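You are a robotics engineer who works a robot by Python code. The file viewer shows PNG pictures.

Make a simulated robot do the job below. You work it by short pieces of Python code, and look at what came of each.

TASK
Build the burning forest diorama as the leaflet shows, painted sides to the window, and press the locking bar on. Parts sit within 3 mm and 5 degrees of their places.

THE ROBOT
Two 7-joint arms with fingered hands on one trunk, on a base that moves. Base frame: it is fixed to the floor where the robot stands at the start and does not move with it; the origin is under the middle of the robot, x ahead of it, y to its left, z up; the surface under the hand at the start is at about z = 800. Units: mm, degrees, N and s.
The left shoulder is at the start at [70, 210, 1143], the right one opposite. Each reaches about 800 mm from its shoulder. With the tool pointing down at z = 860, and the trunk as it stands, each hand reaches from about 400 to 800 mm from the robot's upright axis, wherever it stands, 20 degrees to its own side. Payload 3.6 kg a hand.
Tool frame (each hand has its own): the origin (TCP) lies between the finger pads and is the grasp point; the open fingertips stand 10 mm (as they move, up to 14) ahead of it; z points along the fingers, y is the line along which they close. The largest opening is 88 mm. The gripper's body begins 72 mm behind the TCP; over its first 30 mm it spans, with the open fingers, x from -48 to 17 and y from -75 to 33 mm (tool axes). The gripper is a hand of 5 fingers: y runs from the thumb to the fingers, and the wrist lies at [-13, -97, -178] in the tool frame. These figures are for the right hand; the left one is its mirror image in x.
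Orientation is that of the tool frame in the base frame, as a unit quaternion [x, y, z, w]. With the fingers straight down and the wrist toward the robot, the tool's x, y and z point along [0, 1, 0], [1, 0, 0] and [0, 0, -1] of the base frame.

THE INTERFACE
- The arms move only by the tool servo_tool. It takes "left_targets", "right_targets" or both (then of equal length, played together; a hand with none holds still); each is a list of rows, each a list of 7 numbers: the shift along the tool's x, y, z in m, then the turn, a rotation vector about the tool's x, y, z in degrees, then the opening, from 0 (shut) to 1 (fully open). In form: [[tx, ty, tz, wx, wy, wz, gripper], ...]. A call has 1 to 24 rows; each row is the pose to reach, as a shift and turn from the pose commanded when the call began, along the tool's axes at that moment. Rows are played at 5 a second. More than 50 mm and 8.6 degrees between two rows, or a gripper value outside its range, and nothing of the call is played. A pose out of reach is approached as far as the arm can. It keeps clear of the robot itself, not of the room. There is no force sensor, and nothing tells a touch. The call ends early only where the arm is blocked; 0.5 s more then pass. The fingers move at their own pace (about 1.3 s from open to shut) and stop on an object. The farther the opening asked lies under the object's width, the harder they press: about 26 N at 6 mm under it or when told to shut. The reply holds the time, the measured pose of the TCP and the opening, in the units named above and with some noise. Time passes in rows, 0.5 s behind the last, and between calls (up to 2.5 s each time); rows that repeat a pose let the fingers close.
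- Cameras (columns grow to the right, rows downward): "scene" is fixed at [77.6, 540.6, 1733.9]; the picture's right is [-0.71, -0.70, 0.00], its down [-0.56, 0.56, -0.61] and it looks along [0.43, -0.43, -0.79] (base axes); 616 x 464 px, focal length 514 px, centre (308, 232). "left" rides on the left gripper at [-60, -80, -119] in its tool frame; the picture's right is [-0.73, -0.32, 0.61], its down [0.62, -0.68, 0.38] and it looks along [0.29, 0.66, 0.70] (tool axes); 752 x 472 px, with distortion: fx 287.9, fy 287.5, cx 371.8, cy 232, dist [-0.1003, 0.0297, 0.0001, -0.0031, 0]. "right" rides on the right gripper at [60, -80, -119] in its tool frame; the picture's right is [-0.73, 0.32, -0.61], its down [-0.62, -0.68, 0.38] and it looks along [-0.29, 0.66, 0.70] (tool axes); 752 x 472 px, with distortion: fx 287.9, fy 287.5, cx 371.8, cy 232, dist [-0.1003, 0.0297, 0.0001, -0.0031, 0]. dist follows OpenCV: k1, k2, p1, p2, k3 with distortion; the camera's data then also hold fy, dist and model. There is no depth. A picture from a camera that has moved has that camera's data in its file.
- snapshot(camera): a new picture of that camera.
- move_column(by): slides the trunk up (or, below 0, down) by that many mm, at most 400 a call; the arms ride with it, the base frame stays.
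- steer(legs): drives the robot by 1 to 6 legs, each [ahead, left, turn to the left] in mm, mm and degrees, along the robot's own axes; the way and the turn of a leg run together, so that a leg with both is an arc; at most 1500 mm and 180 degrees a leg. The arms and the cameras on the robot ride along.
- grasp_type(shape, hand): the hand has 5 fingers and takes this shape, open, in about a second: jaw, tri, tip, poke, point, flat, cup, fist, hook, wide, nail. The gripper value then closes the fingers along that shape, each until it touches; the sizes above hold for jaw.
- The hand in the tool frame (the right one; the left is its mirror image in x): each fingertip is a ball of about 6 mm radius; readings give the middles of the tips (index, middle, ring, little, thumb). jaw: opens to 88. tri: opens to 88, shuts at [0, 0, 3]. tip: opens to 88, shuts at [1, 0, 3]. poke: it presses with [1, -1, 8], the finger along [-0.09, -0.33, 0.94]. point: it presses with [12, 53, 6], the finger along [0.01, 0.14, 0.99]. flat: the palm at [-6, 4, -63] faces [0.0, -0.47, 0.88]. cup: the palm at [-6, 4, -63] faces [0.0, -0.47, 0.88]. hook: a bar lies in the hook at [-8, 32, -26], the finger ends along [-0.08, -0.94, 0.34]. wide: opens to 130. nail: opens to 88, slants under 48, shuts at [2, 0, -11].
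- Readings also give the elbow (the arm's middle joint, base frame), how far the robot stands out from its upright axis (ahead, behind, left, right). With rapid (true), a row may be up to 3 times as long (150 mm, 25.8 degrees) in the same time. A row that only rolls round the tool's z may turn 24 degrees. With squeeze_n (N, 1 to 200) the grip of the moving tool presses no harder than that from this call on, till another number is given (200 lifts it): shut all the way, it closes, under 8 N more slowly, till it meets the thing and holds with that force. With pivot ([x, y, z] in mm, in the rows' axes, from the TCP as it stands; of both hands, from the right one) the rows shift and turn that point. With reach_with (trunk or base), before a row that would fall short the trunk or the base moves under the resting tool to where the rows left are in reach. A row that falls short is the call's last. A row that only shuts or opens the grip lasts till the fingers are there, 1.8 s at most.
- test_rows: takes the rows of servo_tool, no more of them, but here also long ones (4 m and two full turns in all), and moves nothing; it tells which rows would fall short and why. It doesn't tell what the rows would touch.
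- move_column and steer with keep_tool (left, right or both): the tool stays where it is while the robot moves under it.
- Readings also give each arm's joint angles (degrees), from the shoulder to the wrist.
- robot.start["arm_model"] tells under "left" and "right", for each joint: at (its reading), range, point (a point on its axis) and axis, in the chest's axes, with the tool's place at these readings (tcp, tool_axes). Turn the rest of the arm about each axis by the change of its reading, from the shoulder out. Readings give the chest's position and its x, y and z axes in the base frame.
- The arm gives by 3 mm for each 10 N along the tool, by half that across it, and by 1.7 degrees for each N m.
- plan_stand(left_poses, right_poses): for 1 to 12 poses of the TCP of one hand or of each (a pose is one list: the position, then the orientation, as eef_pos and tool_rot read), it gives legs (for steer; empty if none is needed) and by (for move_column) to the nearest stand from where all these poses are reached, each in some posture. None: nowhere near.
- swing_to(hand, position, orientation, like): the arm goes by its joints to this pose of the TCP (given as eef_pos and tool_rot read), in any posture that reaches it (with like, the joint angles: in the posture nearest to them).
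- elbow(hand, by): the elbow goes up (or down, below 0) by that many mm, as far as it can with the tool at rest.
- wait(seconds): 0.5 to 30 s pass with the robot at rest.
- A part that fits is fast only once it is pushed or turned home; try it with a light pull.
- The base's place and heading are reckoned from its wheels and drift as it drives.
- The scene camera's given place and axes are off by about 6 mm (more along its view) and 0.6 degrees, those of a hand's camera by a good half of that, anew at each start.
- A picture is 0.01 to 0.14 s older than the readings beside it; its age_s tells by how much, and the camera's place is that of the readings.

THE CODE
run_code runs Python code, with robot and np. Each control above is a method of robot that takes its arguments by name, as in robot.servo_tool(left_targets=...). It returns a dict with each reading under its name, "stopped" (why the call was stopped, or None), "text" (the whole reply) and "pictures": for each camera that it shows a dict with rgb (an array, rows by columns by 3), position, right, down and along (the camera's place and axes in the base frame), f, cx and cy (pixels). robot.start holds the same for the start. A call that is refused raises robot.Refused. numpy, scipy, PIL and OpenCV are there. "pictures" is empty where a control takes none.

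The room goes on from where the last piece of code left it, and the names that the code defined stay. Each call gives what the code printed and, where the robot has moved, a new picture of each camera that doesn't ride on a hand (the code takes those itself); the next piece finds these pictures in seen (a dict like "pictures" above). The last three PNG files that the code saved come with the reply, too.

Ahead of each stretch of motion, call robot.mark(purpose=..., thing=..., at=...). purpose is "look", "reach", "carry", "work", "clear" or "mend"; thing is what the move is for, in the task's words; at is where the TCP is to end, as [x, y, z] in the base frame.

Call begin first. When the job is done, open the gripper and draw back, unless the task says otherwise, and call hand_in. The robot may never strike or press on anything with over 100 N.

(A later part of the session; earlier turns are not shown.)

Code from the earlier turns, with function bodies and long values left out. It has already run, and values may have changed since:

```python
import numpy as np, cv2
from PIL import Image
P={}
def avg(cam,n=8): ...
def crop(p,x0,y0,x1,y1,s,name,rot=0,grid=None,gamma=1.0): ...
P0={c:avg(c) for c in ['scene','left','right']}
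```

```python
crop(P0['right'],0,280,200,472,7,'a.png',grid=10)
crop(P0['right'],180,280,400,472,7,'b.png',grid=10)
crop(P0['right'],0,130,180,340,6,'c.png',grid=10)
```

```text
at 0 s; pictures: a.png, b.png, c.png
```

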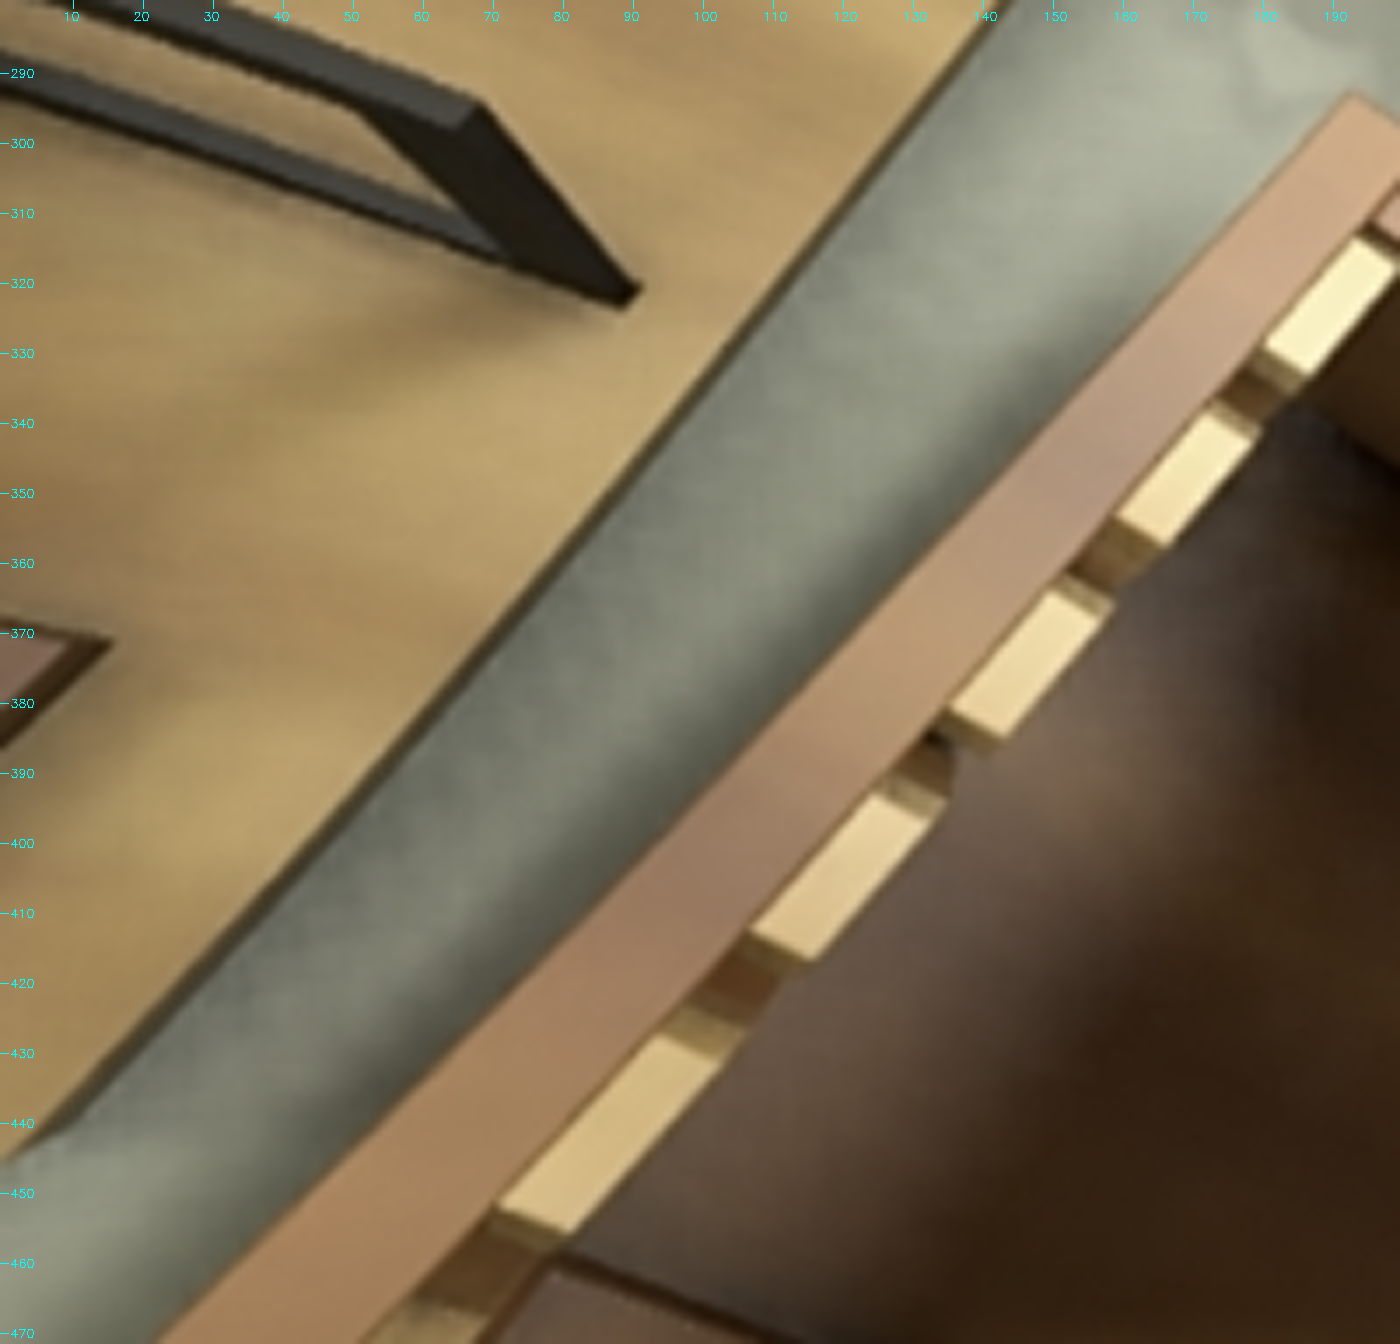

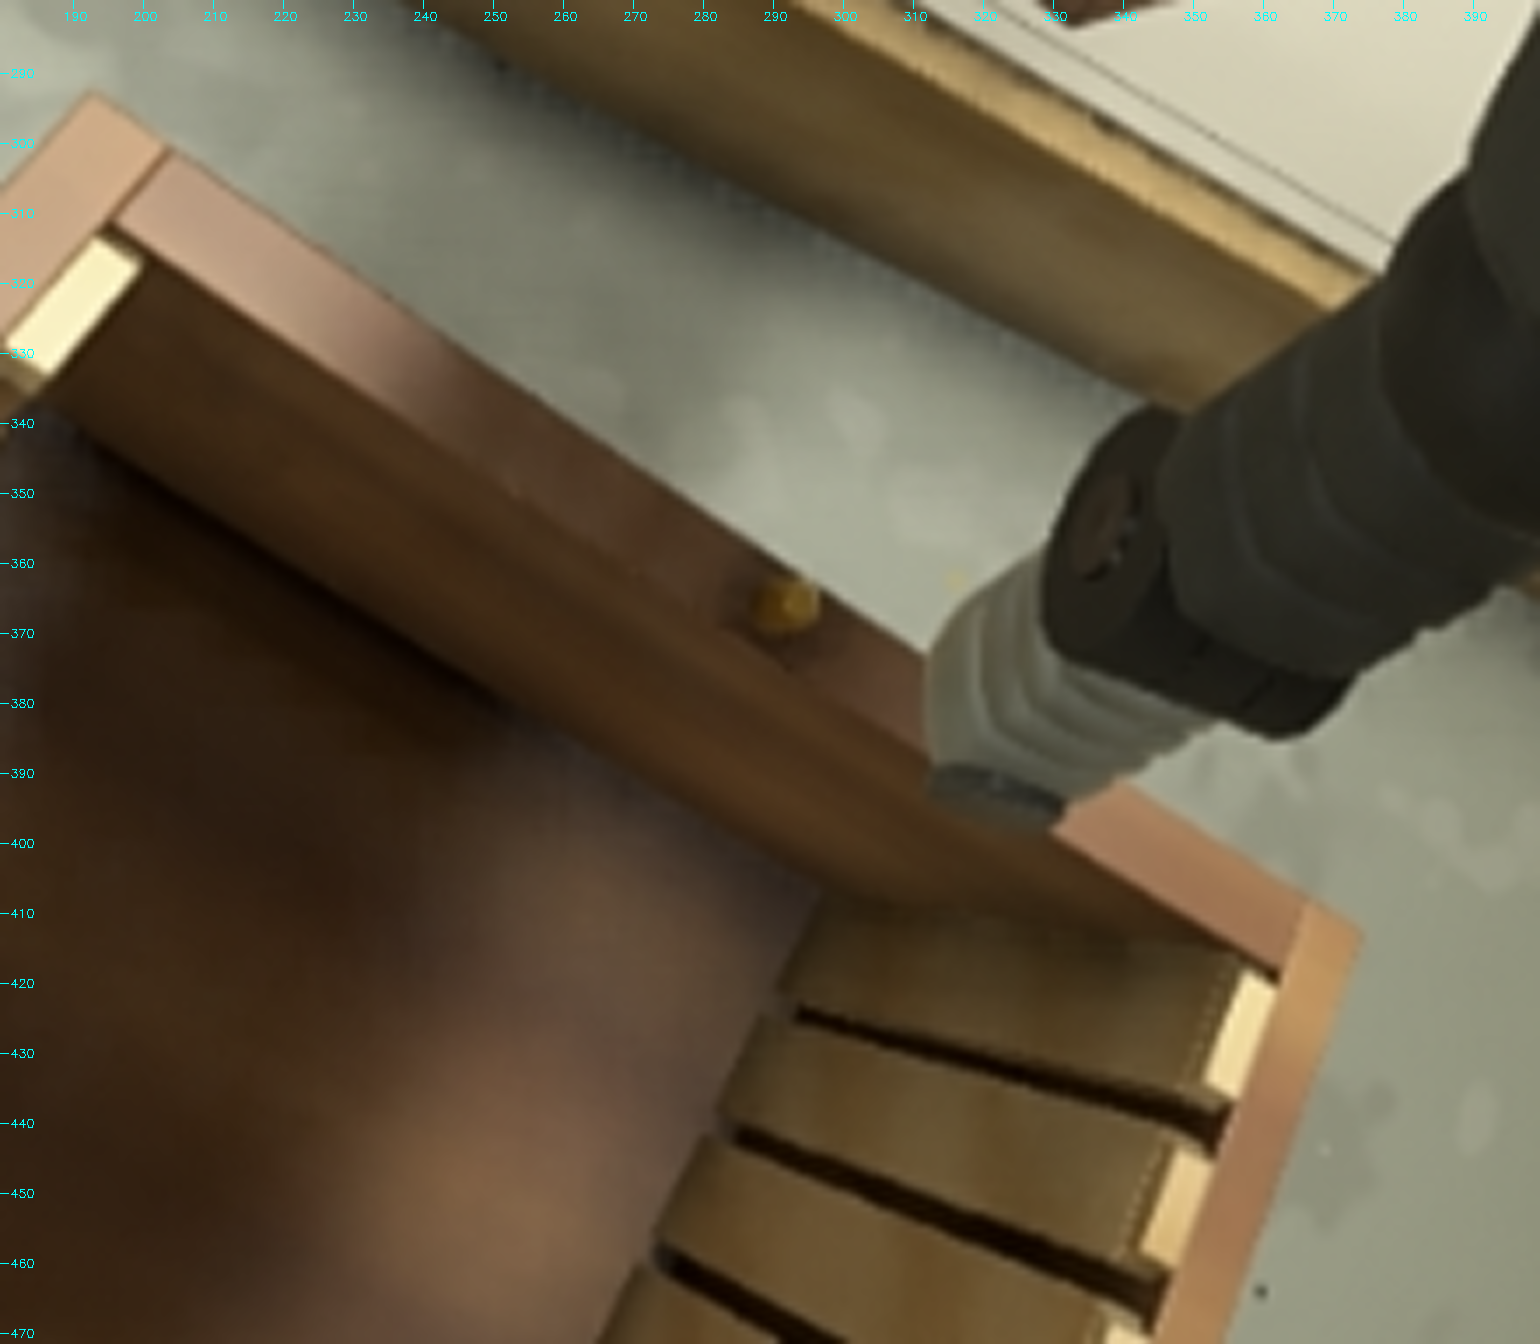

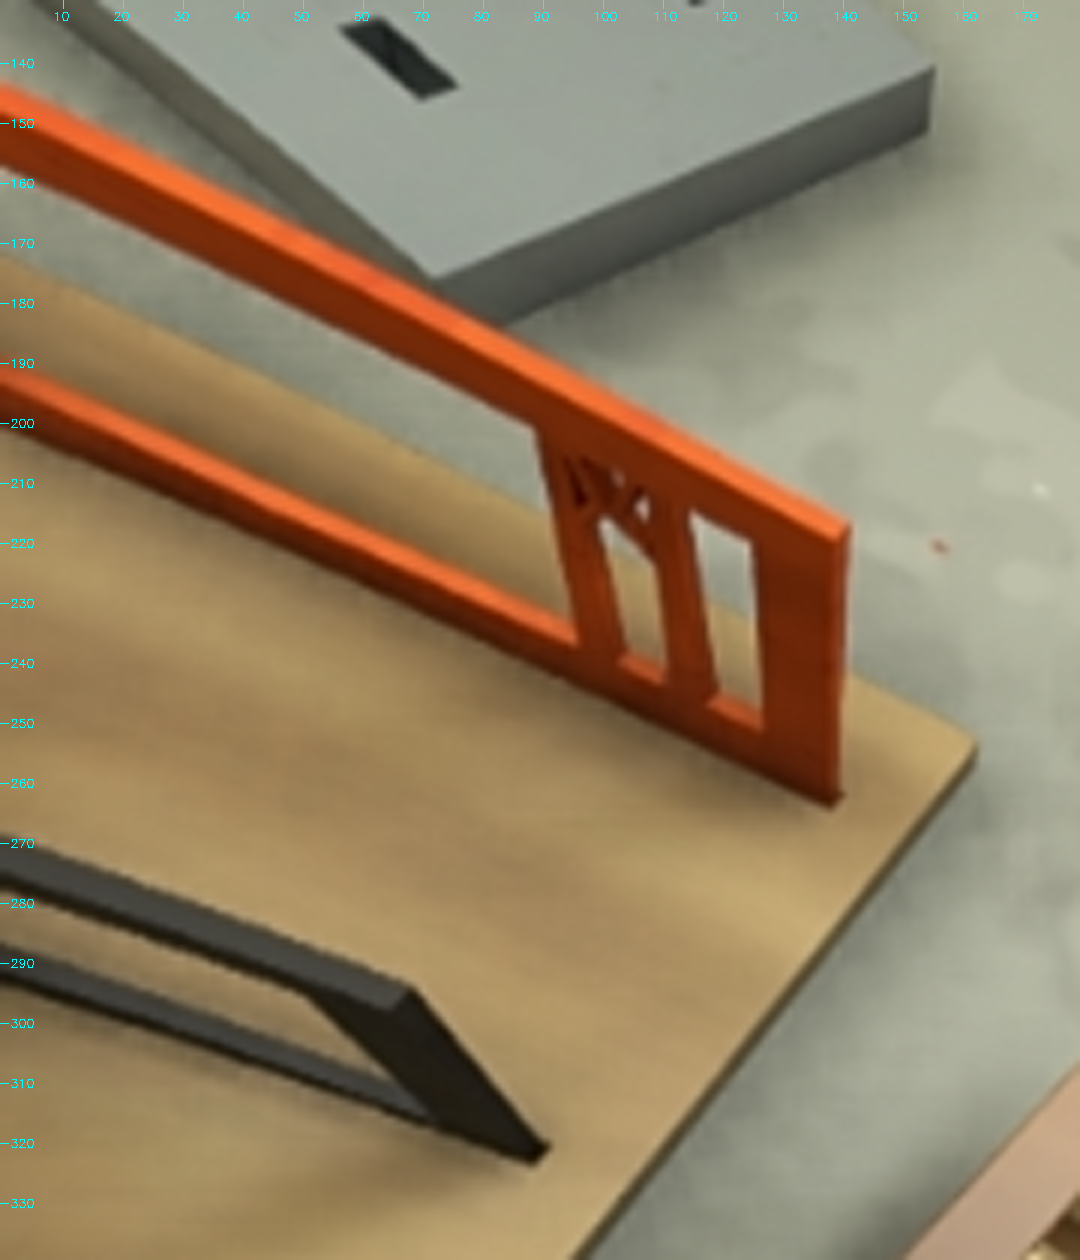

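```python
from scipy.spatial.transform import Rotation as Rot
from scipy.optimize import least_squares
np.set_printoptions(precision=2,suppress=True,linewidth=160)
def camR(p):
    R=np.array([p['right'],p['down'],p['along']]).T
    U,_,Vt=np.linalg.svd(R); return U@Vt
def proj(p,X,R=None,C=None):
    X=np.atleast_2d(np.array(X,float))
    R=camR(p) if R is None else R; C=p['position'] if C is None else C
    Xc=(X-C)@R
    x=Xc[:,0]/Xc[:,2]; y=Xc[:,1]/Xc[:,2]
    if 'dist' in p:
        k1,k2,p1,p2,k3=p['dist']; r2=x*x+y*y; d=1+k1*r2+k2*r2*r2+k3*r2**3
        x,y=x*d+2*p1*x*y+p2*(r2+2*x*x), y*d+p1*(r2+2*y*y)+2*p2*x*y
    return np.stack([p['f']*x+p['cx']-0.5,p.get('fy',p['f'])*y+p['cy']-0.5],1)
def ray(p,uv,R=None):
    K=np.array([[p['f'],0,p['cx']-0.5],[0,p.get('fy',p['f']),p['cy']-0.5],[0,0,1]])
    d=np.array(p.get('dist',np.zeros(5)),float)
    xy=cv2.undistortPointsIter(np.array([[uv]],float),K,d,None,None,(3,100,1e-9))[0,0]
    v=(camR(p) if R is None else R)@np.array([xy[0],xy[1],1]); return v/np.linalg.norm(v)
def tri(obs):
    A=np.zeros((3,3));b=np.zeros(3)
    for p,uv in obs:
        v=ray(p,uv);M=np.eye(3)-np.outer(v,v);A+=M;b+=M@p['position']
    X=np.linalg.solve(A,b)
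    return X,[np.round(proj(p,X)[0]-uv,1) for p,uv in obs]
def onz(p,uv,z):
    v=ray(p,uv);return p['position']+v*(z-p['position'][2])/v[2]
def cp(x0,y0,s): return lambda X,Y:np.array([x0+X/s-0.5,y0+Y/s-0.5])
La=cp(450,40,5);Lb=cp(340,180,5);Sc=cp(110,210,6);Sb=cp(290,150,8);Ra=cp(0,280,7);Rb=cp(180,280,7);Rc=cp(0,130,6)
S,L,R_=P0['scene'],P0['left'],P0['right']
pts={
'or_tr':[(L,La(707,103)),(S,Sc(945,76)),(R_,Rc(840,540))],
'or_br':[(L,La(729,466)),(S,Sc(968,277)),(R_,Rc(833,808))],
'bk_tr':[(L,La(1080,180)),(S,Sc(1107,182)),(R_,Rc(395,1008))],
'bk_br':[(L,La(999,574)),(S,Sc(1116,376)),(R_,Rc(535,1165))],
'hole1':[(L,La(744,1164)),(S,Sc(975,759))],
'hole2':[(L,La(1230,739)),(S,Sc(1211,488))],
'bar_c':[(L,La(1193,684)),(S,Sc(1200,457)),(R_,Ra(70,640))],
'red_tl':[(L,Lb(103,555)),(S,Sc(66,931))],
'red_bl':[(L,Lb(309,692)),(S,Sc(183,1086))],
'fire_bl':[(L,Lb(430,887)),(S,Sc(340,1225))],
'ye_tl':[(L,Lb(327,1175)),(S,Sc(417,1242))],
'ye_bl':[(L,Lb(585,1128)),(S,Sc(502,1370))],
'rack':[(L,Lb(590,1242)),(S,Sc(528,1455))],
'box_bl_bottom':[(L,La(1054,367)),(S,Sb(100,795))],
'box_bl':[(R_,Rb(93,90)),(S,Sb(85,466))],
'box_br':[(R_,Rb(1363,932)),(S,Sb(612,88))],
'pin_b':[(R_,Rb(797,600)),(S,Sb(372,264))],
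}
for k,o in pts.items(): print(k,*tri(o))
```

```text
or_tr [575.15 150.72 939.8 ] [array([-1.2, -5. ]), array([0.4, 3. ]), array([2.2, 0. ])]
or_br [574.81 150.94 824.72] [array([ 0.1, -4.5]), array([-0. ,  2.9]), array([ 0.7, -0.1])]
bk_tr [507.89 142.55 938.64] [array([-0.7, -5.8]), array([0.3, 2.7]), array([1.7, 0. ])]
bk_br [507.81 142.41 824.49] [array([ 0.6, -4.8]), array([0. , 2.6]), array([ 0.3, -0.4])]
hole1 [419.01 288.66 878.04] [array([ 0.8, -0.1]), array([-0.3,  0.1])]
hole2 [444.01 161.86 847.83] [array([ 2.4, -5.3]), array([-0.6,  2.5])]
bar_c [459.21 151.64 838.56] [array([ 1.3, -4.9]), array([-0.6,  2.3]), array([-0.3,  0.9])]
red_tl [548.42 513.33 910.48] [array([0., 0.]), array([-0., -0.])]
red_bl [524.72 512.97 829.91] [array([-1.1, -1.5]), array([1. , 1.1])]
fire_bl [458.36 504.01 830.33] [array([-1., -1.]), array([0.8, 0.6])]
ye_tl [392.6  496.92 942.82] [array([-2.2, -2.2]), array([1.5, 0.9])]
ye_bl [392.57 495.12 828.81] [array([-1.8, -1.3]), array([1.3, 0.5])]
rack [370.15 504.71 830.23] [array([-0.7, -0.5]), array([0.5, 0.2])]
box_bl_bottom [577.83  50.71 752.21] [array([-2.4, -2.2]), array([1.1, 1.5])]
box_bl [547.26  86.02 961.11] [array([ 0.3, -1.6]), array([0.5, 0.2])]
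box_br [538.53 -95.38 966.38] [array([3.7, 2.3]), array([-1.2,  1.3])]
pin_b [536.84  -2.72 974.31] [array([0.4, 1.2]), array([-0.5,  0.1])]
at 0 s; pictures: none, as the robot has not moved
```

```python
def rz(a): return Rot.from_euler('z',a,degrees=True).as_matrix()
def camfix(p,d):
    R=camR(p); return R@Rot.from_rotvec(d[3:],degrees=True).as_matrix(), p['position']+R@d[:3]
names=['or','bk','red','fire','ye']
par=dict(W=170,T=5,Zt=935,Zr=822,bx=478,by=-5,byaw=-3,bW=185,bD=140,bZ=955,Z0=800,
 or_x=575,or_y=235,bk_x=508,bk_y=227,red_x=545,red_y=425,fire_x=480,fire_y=415,ye_x=410,ye_y=410,ryaw=5,
 barx=440,bary=225,baryaw=5,barL=150,barW=24,barZ=828,holeD=130)
for c in 'SLR':
    for i in range(6): par[f'{c}{i}']=0.
def pan(q,n,side,face,top): # side +1 left(+y); face -1 front
    v=rz(q['ryaw'])@np.array([face*q['T']/2,side*q['W']/2,0]);return np.array([q[n+'_x'],q[n+'_y'],q['Zt'] if top else q['Zr']])+v
def boxp(q,fx,sy,top):
    return np.array([q['bx'],q['by'],q['bZ'] if top else q['Z0']])+rz(q['byaw'])@np.array([fx*q['bD']/2,sy*q['bW']/2,0])
def barp(q,a,b): return np.array([q['barx'],q['bary'],q['barZ']])+rz(q['baryaw'])@np.array([a,b,0])
obs=[
('L',La(709,108),lambda q:pan(q,'or',-1,-1,1)),('S',Sc(947,78),lambda q:pan(q,'or',-1,-1,1)),('R',Rc(838,543),lambda q:pan(q,'or',-1,-1,1)),('R',Rc(851,524),lambda q:pan(q,'or',-1,1,1)),
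('L',La(729,466),lambda q:pan(q,'or',-1,-1,0)),('S',Sc(968,277),lambda q:pan(q,'or',-1,-1,0)),('R',Rc(833,808),lambda q:pan(q,'or',-1,-1,0)),
('L',La(111,695),lambda q:pan(q,'or',1,1,1)),('L',La(263,920),lambda q:pan(q,'or',1,-1,0)),
('L',La(1081,180),lambda q:pan(q,'bk',-1,-1,1)),('S',Sc(1108,183),lambda q:pan(q,'bk',-1,-1,1)),('R',Ra(461,128),lambda q:pan(q,'bk',-1,-1,1)),('R',Ra(482,99),lambda q:pan(q,'bk',-1,1,1)),
('L',La(999,574),lambda q:pan(q,'bk',-1,-1,0)),('S',Sc(1116,376),lambda q:pan(q,'bk',-1,-1,0)),('R',Ra(624,311),lambda q:pan(q,'bk',-1,-1,0)),('R',Ra(643,289),lambda q:pan(q,'bk',-1,1,0)),
('L',La(349,872),lambda q:pan(q,'bk',1,1,1)),('L',La(457,1083),lambda q:pan(q,'bk',1,-1,0)),
('L',Lb(563,97),lambda q:pan(q,'red',-1,1,1)),('L',Lb(734,297),lambda q:pan(q,'red',-1,-1,0)),('L',Lb(309,692),lambda q:pan(q,'red',1,-1,0)),
('S',Sc(64,931),lambda q:pan(q,'red',1,1,1)),('S',Sc(183,1088),lambda q:pan(q,'red',1,-1,0)),
('L',Lb(779,284),lambda q:pan(q,'fire',-1,1,1)),('L',Lb(916,463),lambda q:pan(q,'fire',-1,-1,0)),('L',Lb(430,887),lambda q:pan(q,'fire',1,-1,0)),
('S',Sc(232,1078),lambda q:pan(q,'fire',1,1,1)),('S',Sc(340,1226),lambda q:pan(q,'fire',1,-1,0)),
('L',Lb(1069,539),lambda q:pan(q,'ye',-1,1,1)),('L',Lb(1144,672),lambda q:pan(q,'ye',-1,-1,0)),('L',Lb(319,1162),lambda q:pan(q,'ye',1,1,1)),('L',Lb(329,1178),lambda q:pan(q,'ye',1,-1,1)),('L',Lb(585,1128),lambda q:pan(q,'ye',1,-1,0)),
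('S',Sc(411,1238),lambda q:pan(q,'ye',1,1,1)),('S',Sc(502,1372),lambda q:pan(q,'ye',1,-1,0)),
('L',La(744,1164),lambda q:barp(q,0,q['holeD']/2)),('S',Sc(975,759),lambda q:barp(q,0,q['holeD']/2)),
('L',La(1230,739),lambda q:barp(q,0,-q['holeD']/2)),('S',Sc(1211,488),lambda q:barp(q,0,-q['holeD']/2)),
('L',La(1193,683),lambda q:barp(q,q['barW']/2,-q['barL']/2)),('S',Sc(1200,456),lambda q:barp(q,q['barW']/2,-q['barL']/2)),('R',Ra(72,640),lambda q:barp(q,q['barW']/2,-q['barL']/2)),
('L',La(1343,741),lambda q:barp(q,-q['barW']/2,-q['barL']/2)),('L',La(667,1155),lambda q:barp(q,q['barW']/2,q['barL']/2)),('L',La(765,1232),lambda q:barp(q,-q['barW']/2,q['barL']/2)),
('S',Sb(84,466),lambda q:boxp(q,1,1,1)),('S',Sb(612,86),lambda q:boxp(q,1,-1,1)),('S',Sb(1001,366),lambda q:boxp(q,-1,-1,1)),('S',Sb(470,786),lambda q:boxp(q,-1,1,1)),
('S',Sb(100,797),lambda q:boxp(q,1,1,0)),('S',Sb(442,1096),lambda q:boxp(q,-1,1,0)),('L',La(1054,367),lambda q:boxp(q,1,1,0)),
('R',Rb(93,88),lambda q:boxp(q,1,1,1)),('R',Rb(1364,932),lambda q:boxp(q,1,-1,1)),
]
cams={'S':S,'L':L,'R':R_}
keys=list(par)
def res(x):
    q=dict(zip(keys,x));r=[]
    cf={c:camfix(cams[c],np.array([q[f'{c}{i}'] for i in range(6)])) for c in cams}
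    for c,uv,f in obs: r+=list((proj(cams[c],f(q),*cf[c])[0]-uv)/0.5)
    for c,(a,b) in {'S':(5,.45),'L':(2.5,.25),'R':(2.5,.25)}.items():
        r+=[q[f'{c}{i}']/a for i in range(3)]+[q[f'{c}{i}']/b for i in range(3,6)]
    return np.array(r)
sol=least_squares(res,[par[k] for k in keys],loss='soft_l1')
q0=dict(zip(keys,sol.x)); sd=np.sqrt(np.diag(np.linalg.inv(sol.jac.T@sol.jac)))
for k,s in zip(keys,sd): print(k,round(q0[k],2),'+-',round(s,2),end=' | ')
print();print((res(sol.x)[:2*len(obs)]*0.5).reshape(-1,2).T)
```

```text
W 169.81 +- 1.19 | T 2.7 +- 0.24 | Zt 935.45 +- 2.93 | Zr 818.77 +- 3.63 | bx 478.22 +- 2.35 | by -6.62 +- 2.91 | byaw -2.24 +- 0.28 | bW 190.6 +- 1.89 | bD 133.55 +- 1.28 | bZ 946.54 +- 3.28 | Z0 803.54 +- 3.87 | or_x 564.67 +- 2.37 | or_y 237.27 +- 2.27 | bk_x 497.02 +- 2.15 | bk_y 228.54 +- 2.23 | red_x 538.71 +- 2.45 | red_y 435.19 +- 2.63 | fire_x 471.56 +- 2.25 | fire_y 426.22 +- 2.57 | ye_x 403.85 +- 2.14 | ye_y 417.49 +- 2.54 | ryaw 7.48 +- 0.25 | barx 437.29 +- 2.07 | bary 221.06 +- 2.25 | baryaw 7.64 +- 0.28 | barL 139.38 +- 1.09 | barW 23.62 +- 0.45 | barZ 833.8 +- 3.53 | holeD 123.69 +- 1.11 | S0 5.04 +- 4.45 | S1 -1.78 +- 3.63 | S2 1.7 +- 4.84 | S3 -0.63 +- 0.2 | S4 -0.3 +- 0.24 | S5 0.13 +- 0.21 | L0 -3.7 +- 2.61 | L1 0.38 +- 1.95 | L2 0.33 +- 1.91 | L3 -0.12 +- 0.18 | L4 0.32 +- 0.15 | L5 -0.2 +- 0.18 | R0 -0.05 +- 2.0 | R1 1.21 +- 2.5 | R2 0.55 +- 2.16 | R3 -0.12 +- 0.2 | R4 -0.2 +- 0.15 | R5 0.26 +- 0.21 | 
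[[-0.5  -0.23  0.01  0.21  0.18 -0.02 -0.02  0.12  0.3   0.17  0.09 -0.24  0.41  0.18  0.21  0.05 -0.39 -0.44  0.27  0.08  0.22 -0.12 -0.35 -0.03 -0.01  0.18
  -0.19  0.02 -0.17 -0.07 -0.33  0.72  0.14 -1.67  0.43  0.42 -0.07  0.12 -0.11 -0.08 -0.08 -0.57  0.02  0.15  0.03 -0.01  0.35  0.19 -0.1   0.28 -0.57 -0.2
  -0.41 -0.06 -0.06]
 [-0.35  0.21 -0.37  0.27 -0.17  0.42  0.06  0.55  0.22 -0.22 -0.33 -0.26  0.15  0.13  0.18 -0.46  0.    0.2  -0.15 -0.11 -0.    0.32 -0.18 -0.03 -0.26  0.04
   0.45 -0.01 -0.15  0.55  0.49 -0.65 -0.99  0.49 -0.08  0.03  0.38  0.24  0.14  0.25  0.09 -0.14  0.2  -0.4  -0.24 -0.24 -0.23  0.2  -0.33 -0.09 -0.24  0.53
  -0.14  0.29 -0.02]]
at 0 s; pictures: none, as the robot has not moved
```

```python
dcam={c:np.array([q0[f'{k}{i}'] for i in range(6)]) for c,k in (('scene','S'),('left','L'),('right','R'))}
def fixed(p,cam,d=None):
    R,C=camfix(p,dcam[cam] if d is None else d);p=dict(p);p['right'],p['down'],p['along']=R.T;p['position']=C;return p
def rect(p,O,U,V,ur,vr,s,name=None,tick=10,gamma=1.0):
    # picture columns follow U, rows follow V
    us=np.arange(ur[0],ur[1],1/s);vs=np.arange(vr[0],vr[1],1/s)
    uu,vv=np.meshgrid(us,vs)
    X=np.array(O)+uu.reshape(-1,1)*np.array(U)+vv.reshape(-1,1)*np.array(V)
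    uv=proj(p,X).astype(np.float32).reshape(uu.shape+(2,))
    im=cv2.remap(p['rgb'],uv[...,0],uv[...,1],cv2.INTER_CUBIC)
    if gamma!=1.0: im=(255*(im/255.)**gamma).astype(np.uint8)
    im=im.copy()
    if tick:
        for u in np.arange(np.ceil(ur[0]/tick)*tick,ur[1],tick):
            X=int(round((u-ur[0])*s));cv2.line(im,(X,0),(X,8),(0,255,255),1);cv2.putText(im,'%g'%u,(X-10,20),0,0.4,(0,255,255),1)
        for v in np.arange(np.ceil(vr[0]/tick)*tick,vr[1],tick):
            Y=int(round((v-vr[0])*s));cv2.line(im,(0,Y),(8,Y),(0,255,255),1);cv2.putText(im,'%g'%v,(10,Y+4),0,0.4,(0,255,255),1)
    if name: Image.fromarray(im).save(name)
    return im
Rb_=rz(q0['byaw']);O=[q0['bx'],q0['by'],q0['bZ']]
rect(fixed(R_,'right'),O,-Rb_[:,1],-Rb_[:,0],(-110,110),(-80,80),7,'a.png')
rect(fixed(S,'scene'),O,-Rb_[:,1],-Rb_[:,0],(-110,110),(-80,80),7,'b.png')
# panels seen from the front
ims=[]
Rr=rz(q0['ryaw'])
for n in names:
    ims.append(rect(fixed(L,'left'),[q0[n+'_x'],q0[n+'_y'],q0['Zt']]-Rr[:,0]*1.5,-Rr[:,1],[0,0,-1],(-95,95),(-10,130),2.6,tick=20))
ims.append(ims[0]*0)
Image.fromarray(np.vstack([np.hstack(ims[:3]),np.hstack(ims[3:])])).save('c.png')
```

```text
at 0 s; pictures: a.png, b.png, c.png
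```

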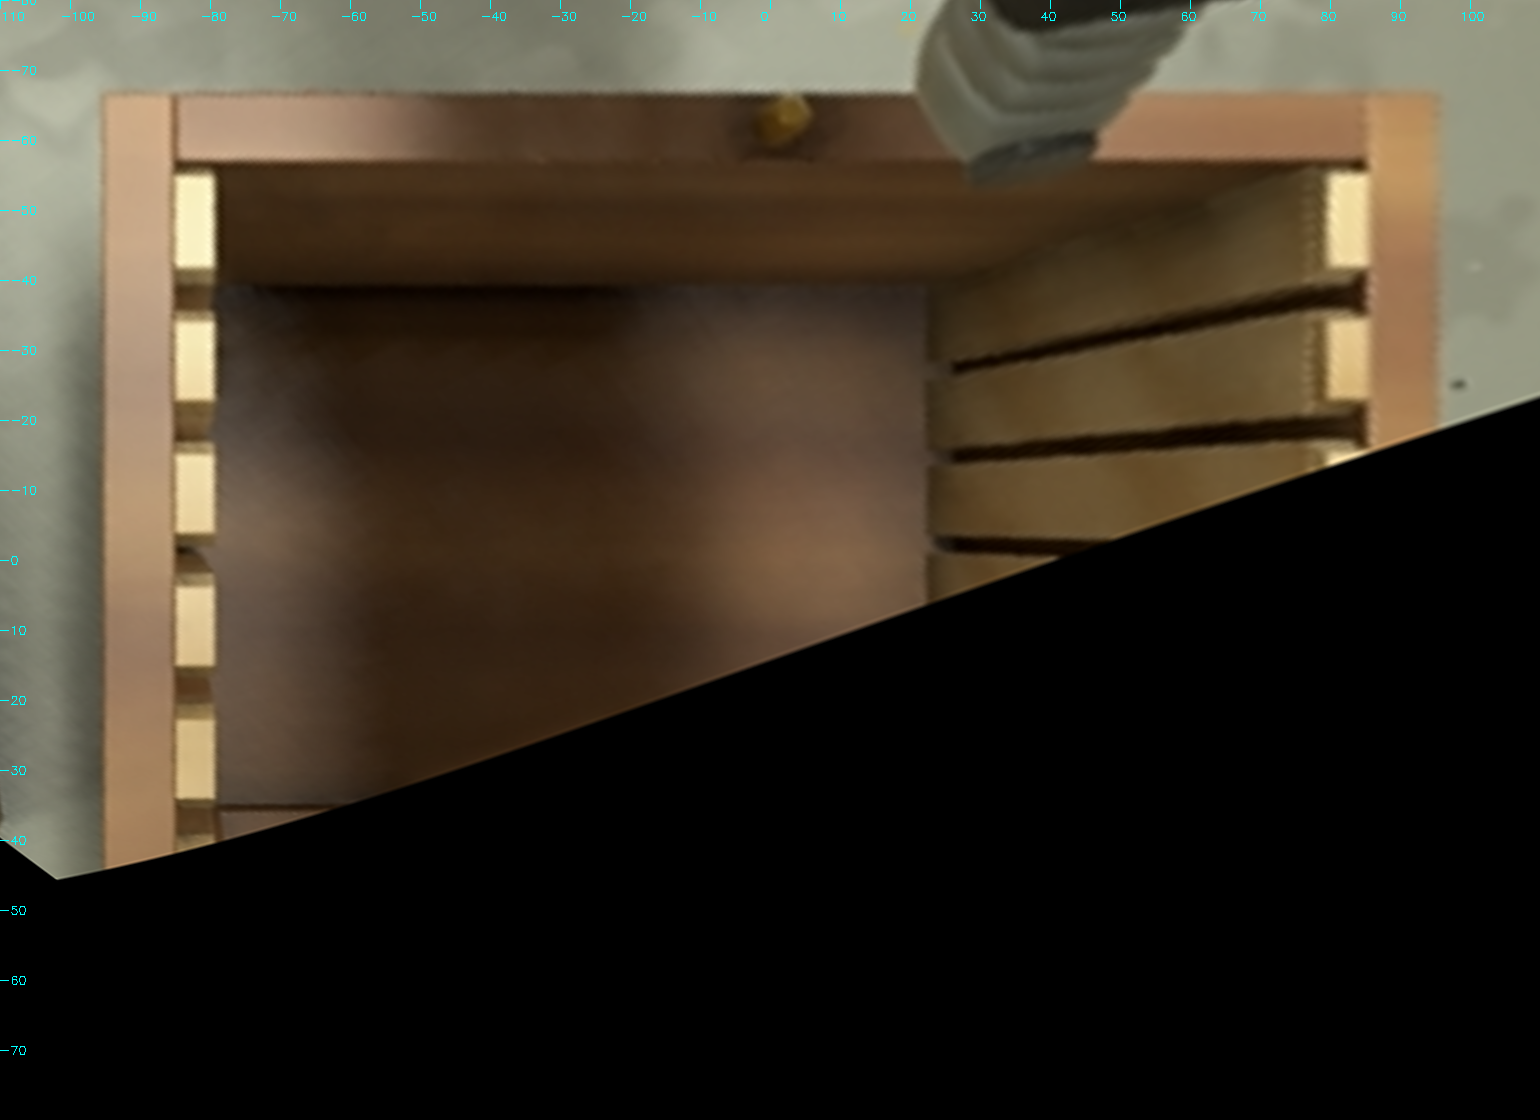

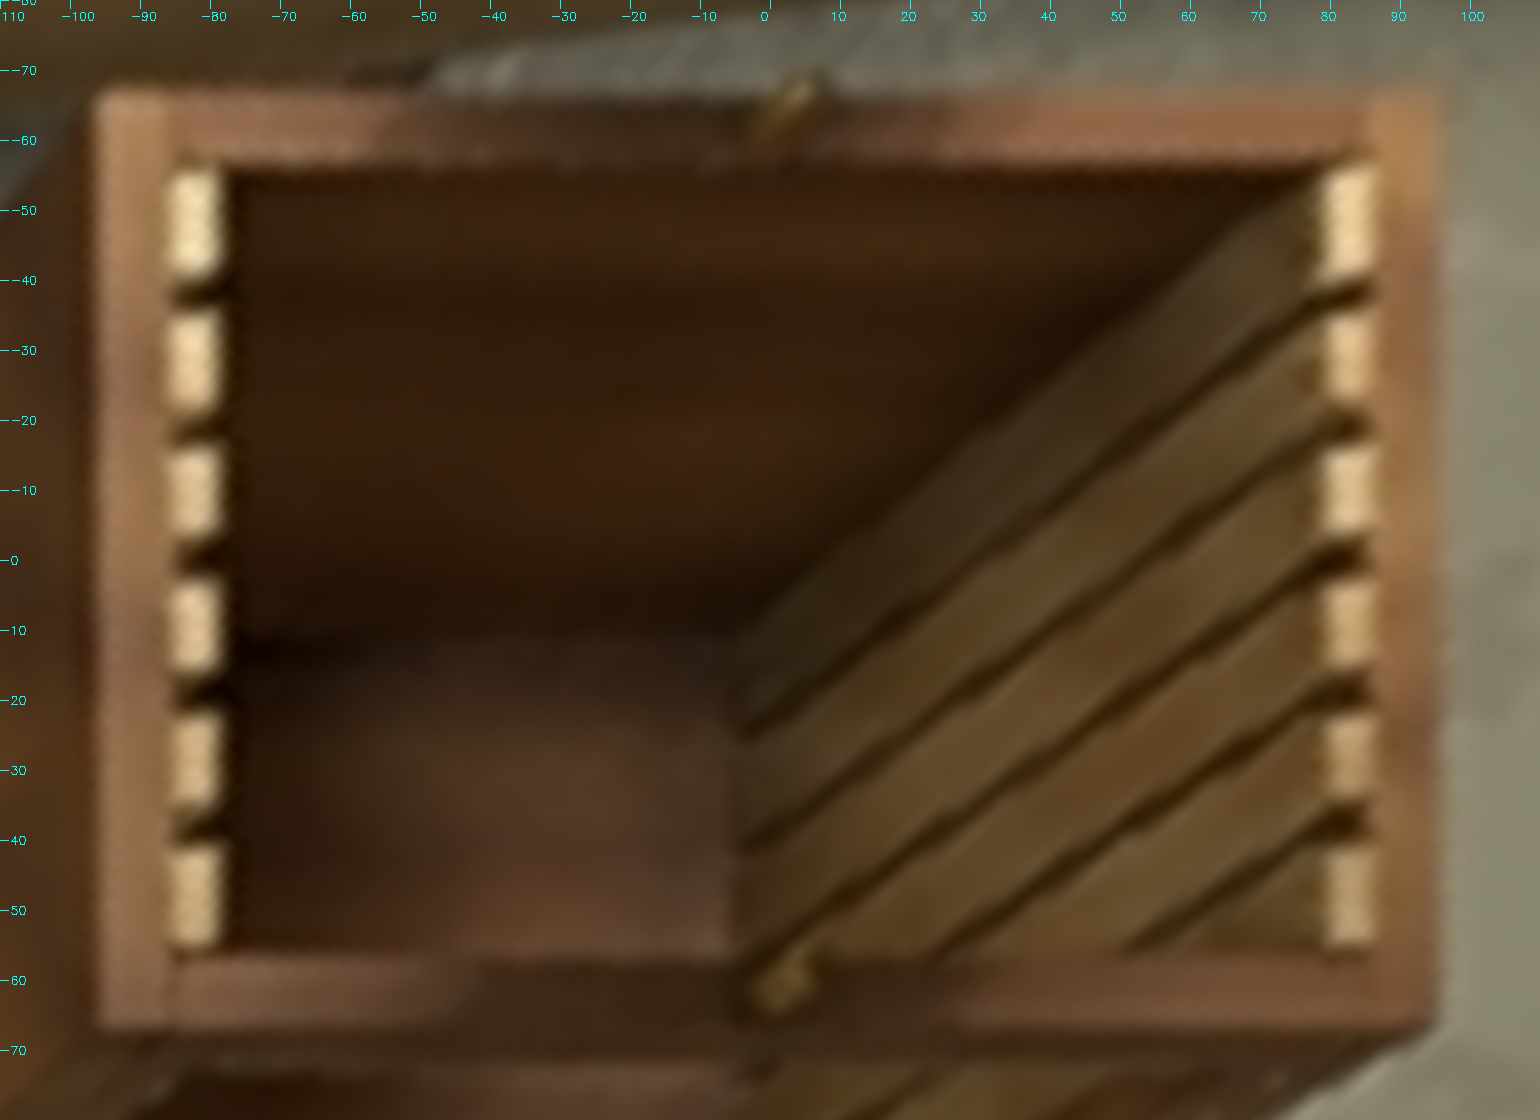

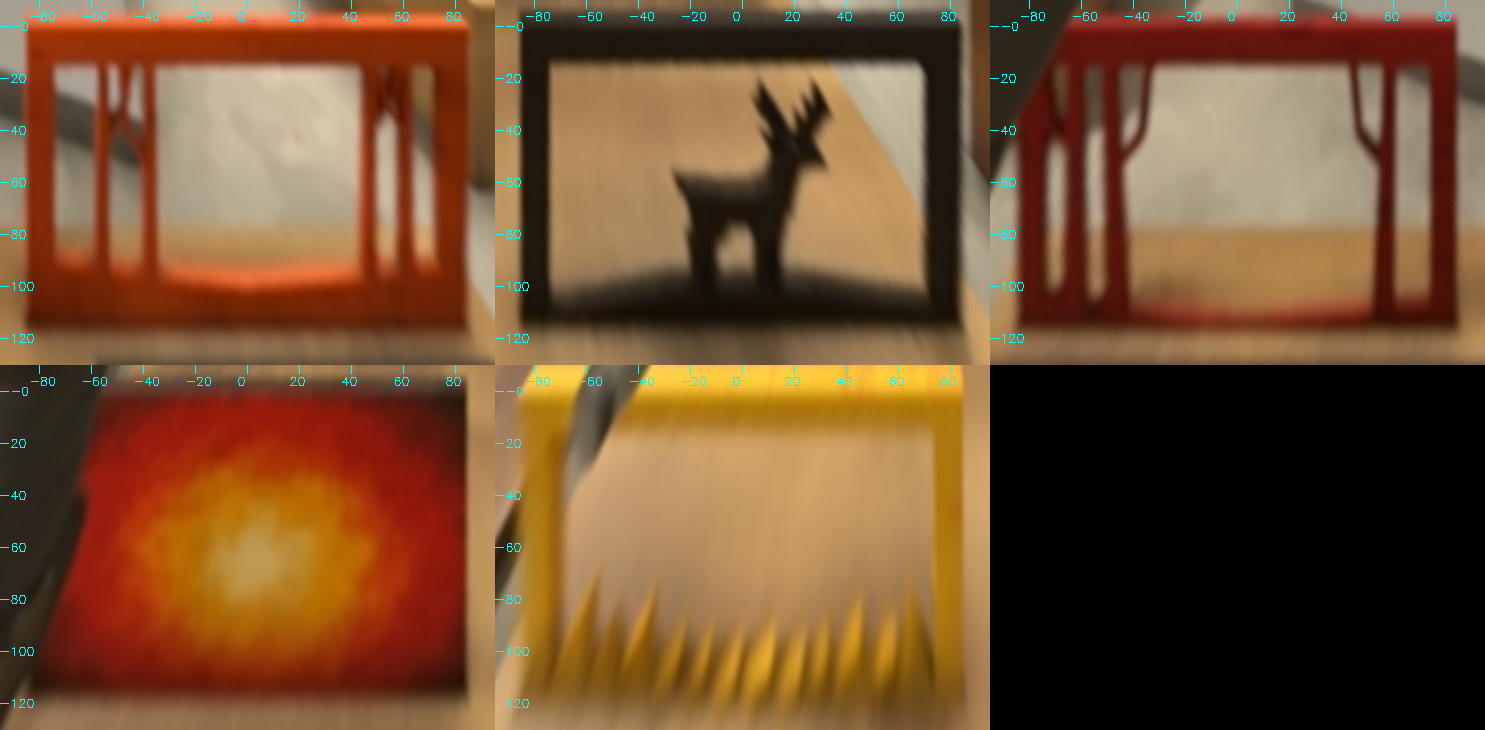

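```python
Sf=fixed(S,'scene')
for n,uv,z in [('table far right',(383,131),802),('table near right',(471,175),802),('table edge',(275,415),802),('back wall/table',(100,278),802),('stand front left bottom',(271,235),802),('stand front right bottom',(383,131),802),('skirting',(447,350),0),('skirting2',(380,303),0)]:
    print(n,onz(Sf,uv,z))
Lf=fixed(L,'left');Rf=fixed(R_,'right')
print('leaflet bottom-left',tri([(Sf,(266,207)),(Lf,(587,46)),(Rf,(222,227))]))
print('leaflet fig 1 corner',tri([(Sf,(233,119.5)),(Rf,(403,131))]))
AM=robot.start['arm_model']
def fk(hand,j,full=False):
    m=AM[hand];R=np.eye(3);t=np.zeros(3);pts=[]
    for i in range(7):
        a=np.array(m['axis'][i]);a=a/np.linalg.norm(a);p=np.array(m['point'][i])
        pts.append(R@p+t)
        Ri=Rot.from_rotvec(a*(j[i]-m['at'][i]),degrees=True).as_matrix()
        t=R@(p-Ri@p)+t;R=R@Ri
    P=R@np.array(m['tcp'])+t;Rt=R@np.array(m['tool_axes']).T
    return (P,Rt,pts) if full else (P,Rt)
Rn=np.array([[0,1,0],[1,0,0],[0,0,-1.]]).T
def ik(hand,P,R,chest,j0,w=0.0):
    lo,hi=np.array(AM[hand]['range']).T;mid=(lo+hi)/2;half=(hi-lo)/2
    def f(j):
        p,r=fk(hand,j)
        return np.r_[(p+chest-P),Rot.from_matrix(r.T@R).as_rotvec(degrees=True)*5,w*((j-mid)/half)**4]
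    s=least_squares(f,np.clip(j0,lo+.1,hi-.1),bounds=(lo,hi))
    return s.x,np.linalg.norm(s.fun[:6]),np.min(np.minimum(s.x-lo,hi-s.x))
j0=np.array(robot.start['left_joint angles'])
for dz in (0,100,180,250):
    ch=np.array([2.7,1.8,1142.2+dz]);print('dz',dz)
    j=j0
    for n,P,y in [('fire',[472,426,931],7.5),('fire up',[472,426,1095],7.5),('over1',[516,-8,1095],-2.2),('in1',[516,-8,950],-2.2),('or',[565,237,931],7.5),('ye',[404,417,931],7.5),('ye up',[404,417,1095],7.5),('over5',[440,-5,1095],-2.2),('in5',[440,-5,950],-2.2),('bar',[437,221,830],7.5),('barput',[478,-7,950],-92.2)]:
        j,e,m=ik('left',np.array(P),rz(y)@Rn,ch,j,1.0);print('  ',n,j.round(0),round(e,1),round(m),(fk('left',j,True)[2][3]+ch).round(0))
```

```text
table far right [ 666.59 -335.96  802.  ]
table near right [ 409.67 -365.1   802.  ]
table edge [325.62 373.73 802.  ]
back wall/table [800.98 439.72 802.  ]
stand front left bottom [625.51 106.57 802.  ]
stand front right bottom [ 666.59 -335.96  802.  ]
skirting [ 270.49 -357.31    0.  ]
skirting2 [ 564.73 -335.32    0.  ]
leaflet bottom-left (array([630.17, 107.98, 897.03]), [array([0.2, 0.3]), array([-0.2, -0.3]), array([ 0.3, -0.3])])
leaflet fig 1 corner (array([ 795.11,   36.86, 1012.73]), [array([ 1.8, -7.2]), array([-13.1,   1. ])])
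dz 0
   fire [-13.  89.   7. 114.  64. -55.  40.] 0.0 26 [  97.  517. 1134.]
   fire up [  5. 116.  -0. 109.  98. -53.  31.] 0.0 28 [  88.  485. 1281.]
   over1 [-66. 147.  86. 113.  75. -76.  80.] 54.8 0 [ 320.  353. 1253.]
   in1 [-66. 147.  63. 119.  61. -59.  95.] 73.3 0 [ 323.  355. 1242.]
   or [-56. 137.  37. 108.  63. -45.  85.] 0.0 10 [ 279.  406. 1256.]
   ye [-41.  70.  43. 128.  59. -68.  33.] 0.0 13 [  31.  506. 1066.]
   ye up [-66.  82.  93. 123.  82. -81.  32.] 11.7 0 [  57.  518. 1139.]
   over5 [-62. 147.  87. 124.  79. -81.  90.] 41.4 0 [ 311.  353. 1271.]
   in5 [-66. 147.  66. 131.  59. -67. 104.] 59.5 0 [ 323.  355. 1243.]
   bar [-64. 136.  26. 131.  27. -55. 122.] 0.0 2 [ 288.  412. 1223.]
   barput [-66. 147.  58. 106. 133. -34. -46.] 38.6 0 [ 323.  357. 1240.]
dz 100
   fire [ 36.  85. -58. 109.  50. -42.  49.] 0.0 35 [ 114.  513. 1209.]
   fire up [ -0. 109.  -7. 114.  80. -45.  41.] 0.0 30 [  99.  502. 1337.]
   over1 [-66. 147.  70. 118.  66. -64.  90.] 62.5 0 [ 322.  354. 1345.]
   in1 [-66. 147.  49. 121.  48. -48. 105.] 112.5 0 [ 323.  359. 1336.]
   or [-66. 147.  27. 102.  44. -35. 109.] 0.1 0 [ 322.  366. 1328.]
   ye [ 17.  98. -50. 122.  37. -35.  68.] 0.0 22 [  82.  517. 1267.]
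   ye up [ 34. 112. -40. 128.  77. -46.  43.] 0.0 16 [  34.  501. 1337.]
   over5 [-66. 147.  74. 129.  66. -73.  99.] 48.7 0 [ 322.  354. 1347.]
   in5 [-66. 147.  49. 131.  44. -55. 113.] 98.8 0 [ 323.  359. 1336.]
   bar [-66. 147.  12. 124.  11. -44. 144.] 54.3 0 [ 319.  372. 1324.]
   barput [-66. 147.  44. 111. -40.  19. 121.] 81.7 0 [ 323.  360. 1334.]
dz 180
   fire [ 24.  76. -54. 100.  39. -36.  52.] 0.0 44 [ 126.  503. 1243.]
   fire up [ 41.  90. -50. 114.  62. -51.  42.] 0.0 30 [ 100.  517. 1317.]
   over1 [ 108.   15. -120.  106.   60.  -63.  102.] 0.0 18 [ 362.  263. 1405.]
   in1 [  80.   15. -115.   95.   36.  -65.  101.] 0.0 16 [ 367.  264. 1261.]
   or [ 60.  49. -88.  94.  31. -55.  73.] 0.0 26 [ 266.  421. 1213.]
   ye [ 10.  87. -51. 113.  23. -33.  73.] 0.0 31 [  95.  515. 1286.]
   ye up [ 30. 106. -50. 127.  58. -39.  54.] 0.0 17 [  54.  511. 1388.]
   over5 [ 117.   11. -125.  122.   59.  -64.  119.] 0.0 17 [ 350.  248. 1445.]
   in5 [  88.   12. -126.  110.   35.  -70.  120.] 0.0 11 [ 374.  250. 1295.]
   bar [ 21.  49. -65. 104.   3. -58.  78.] 0.0 23 [ 162.  424. 1122.]
   barput [ 63.  26. -87.  84.  92. -49. -44.] 0.0 32 [ 328.  320. 1195.]
dz 250
   fire [ 17.  66. -50.  89.  33. -31.  50.] 0.0 50 [ 131.  482. 1261.]
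   fire up [ 38.  86. -58. 110.  52. -43.  47.] 0.0 34 [ 111.  514. 1365.]
   over1 [  96.   14. -119.  102.   49.  -64.  103.] 0.0 17 [ 373.  262. 1410.]
   in1 [  63.   15. -104.   84.   24.  -64.   93.] 0.0 17 [ 338.  262. 1249.]
   or [ 46.  42. -76.  82.  23. -49.  69.] 0.0 32 [ 251.  395. 1226.]
   ye [  5.  75. -50. 102.  15. -30.  73.] 0.0 42 [  98.  502. 1296.]
   ye up [ 19. 100. -51. 123.  40. -35.  66.] 0.0 21 [  78.  517. 1426.]
   over5 [ 104.   10. -127.  118.   47.  -68.  122.] 0.0 13 [ 371.  243. 1449.]
   in5 [  69.   15. -118.  100.   22.  -71.  110.] 0.0 10 [ 348.  265. 1273.]
   bar [  1.  30. -36.  88.  -5. -47.  55.] 0.0 34 [ 101.  348. 1119.]
   barput [ 54.  22. -83.  73.  90. -48. -54.] 0.0 33 [ 310.  297. 1221.]
at 0 s; pictures: none, as the robot has not moved
```

```python
for dz in (120,150,180,210):
    ch=np.array([2.7,1.8,1142.2+dz]);out=[]
    for n,P,y,jj in [('over1',[516,-8,1095],-2.2,0),('in1',[516,-8,950],-2.2,0),('over5',[440,-5,1095],-2.2,0),('in5',[440,-5,950],-2.2,0),('ye up',[404,417,1095],7.5,1),('bar',[437,221,830],7.5,1)]:
        j,e,m=ik('left',np.array(P),rz(y)@Rn,ch,[[100,15,-120,106,60,-63,102],[24,76,-54,100,39,-36,52]][jj],1.0);out.append((n,round(e),round(m)))
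    print(dz,out)
def handcam(hand,P,R):
    s=1 if hand=='right' else -1
    p=dict(P0[hand]);
    ax=np.array([[-0.725,s*0.3245,-s*0.6075],[-s*0.625,-0.6807,0.3823],[-s*0.2895,0.6568,0.6962]])
    p['position']=P+R@np.array([s*60,-80,-119.]);p['right'],p['down'],p['along']=(R@ax.T).T
    return p
HP=[([5,50,3],10),([-36,48,-16],10),([0,-50,0],10),([-40,50,-60],15),([15,50,-60],15),([60,-80,-119],28),([-13,-97,-178],55),([-13,-40,-100],45)]
ch=np.array([2.7,1.8,1142.2+180])
tg=np.array([[x,y,z] for x in (412,545) for y in (-100,85) for z in (946,975)],float)
jr0=np.array(robot.start['right_joint angles'])
lo,hi=np.array(AM['right']['range']).T
def cost(j,show=False):
    P,R,pts=fk('right',j,True);P=P+ch;pts=[p+ch for p in pts]
    c=handcam('right',P,R);uv=proj(c,tg);r=[]
    h=lambda v:np.maximum(v,0)
    r+=list(h(30-uv[:,0]))+list(h(uv[:,0]-310))+list(h(25-uv[:,1]))+list(h(uv[:,1]-440))
    for p,rad in HP:
        X=P+R@np.array(p);r+=[3*h(X[1]+rad+140),3*h(-320-(X[1]-rad)),h(X[0]+rad-600),h(900-(X[2]-rad))]
    r+=[3*h(-262-pts[3][1])]
    r+=list(h(lo+12-j))+list(h(j-hi+12))
    r+=list(0.03*(c['position']-[470,-150,1050]))+list(0.03*(j-jr0))
    if show: print('j',j.round(0),'P',P.round(0),'rot',Rot.from_matrix(R@Rn.T).as_euler('xyz',degrees=True).round(0),'cam',c['position'].round(0),'elbow',pts[3].round(0),'wrist',pts[5].round(0));print(uv.T.round(0))
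    return np.array(r)
rng=np.random.default_rng(0);sols=[]
for i in range(14):
    s=least_squares(cost,np.clip(jr0+rng.normal(0,40,7)*(i>0),lo+1,hi-1),max_nfev=80);sols.append((s.cost,s.x))
sols.sort(key=lambda t:t[0])
for c,j in sols[:5]: print(round(c,1));cost(j,True)
```

```text
120 [('over1', 0, 19), ('in1', 0, 16), ('over5', 0, 18), ('in5', 0, 13), ('ye up', 0, 16), ('bar', 0, 18)]
150 [('over1', 0, 19), ('in1', 0, 16), ('over5', 0, 18), ('in5', 0, 12), ('ye up', 0, 16), ('bar', 0, 20)]
180 [('over1', 0, 18), ('in1', 0, 16), ('over5', 0, 17), ('in5', 0, 11), ('ye up', 0, 17), ('bar', 0, 23)]
210 [('over1', 0, 18), ('in1', 0, 16), ('over5', 0, 15), ('in5', 0, 10), ('ye up', 0, 18), ('bar', 0, 28)]
249.7
j [ 119.    7.  -33.   27. -117.  -29. -139.] P [ 570. -196. 1903.] rot [162. -34. -99.] cam [ 479. -168. 1780.] elbow [ 326. -230. 1493.] wrist [ 525. -205. 1706.]
[[248. 250. 307. 310. 219. 220. 284. 286.]
 [165. 165. 134. 133. 118. 116.  88.  86.]]
378.3
j [ 149.    2. -140.   12. -158.   29.   20.] P [ 495. -234. 1996.] rot [149. -19. -90.] cam [ 383. -182. 1902.] elbow [ 246. -203. 1575.] wrist [ 416. -195. 1813.]
[[ 92.  93. 164. 167.  31.  29. 125. 127.]
 [115. 114.  84.  82.  51.  48.  28.  24.]]
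390.5
j [  41.  -26.  151.  115. -133.  -58. -151.] P [-151. -270. 1020.] rot [ 97. -21. 120.] cam [   3. -286. 1034.] elbow [ 238.  -87. 1095.] wrist [  40. -250.  955.]
[[172. 185.  30.  45. 211. 221. 117. 127.]
 [319. 336. 421. 441. 310. 323. 380. 394.]]
464.3
j [ 154.   13. -142.   31.  -34.   89. -164.] P [ 539. -211. 1620.] rot [11. -2. -4.] cam [ 457. -168. 1745.] elbow [ 223. -263. 1584.] wrist [ 432. -248. 1789.]
[[142. 140.  37.  30. 186. 185. 103. 100.]
 [441. 441. 408. 407. 373. 371. 338. 334.]]
535.5
j [ 147.   11. -166.   93.  -21.   72.  -49.] P [ 492. -189. 1230.] rot [ -11.   27. -119.] cam [ 573. -208. 1361.] elbow [ 258. -263. 1561.] wrist [ 512. -195. 1432.]
[[304. 310. 274. 278. 209. 209. 174. 172.]
 [304. 311. 419. 432. 291. 297. 425. 440.]]
at 0 s; pictures: none, as the robot has not moved
```

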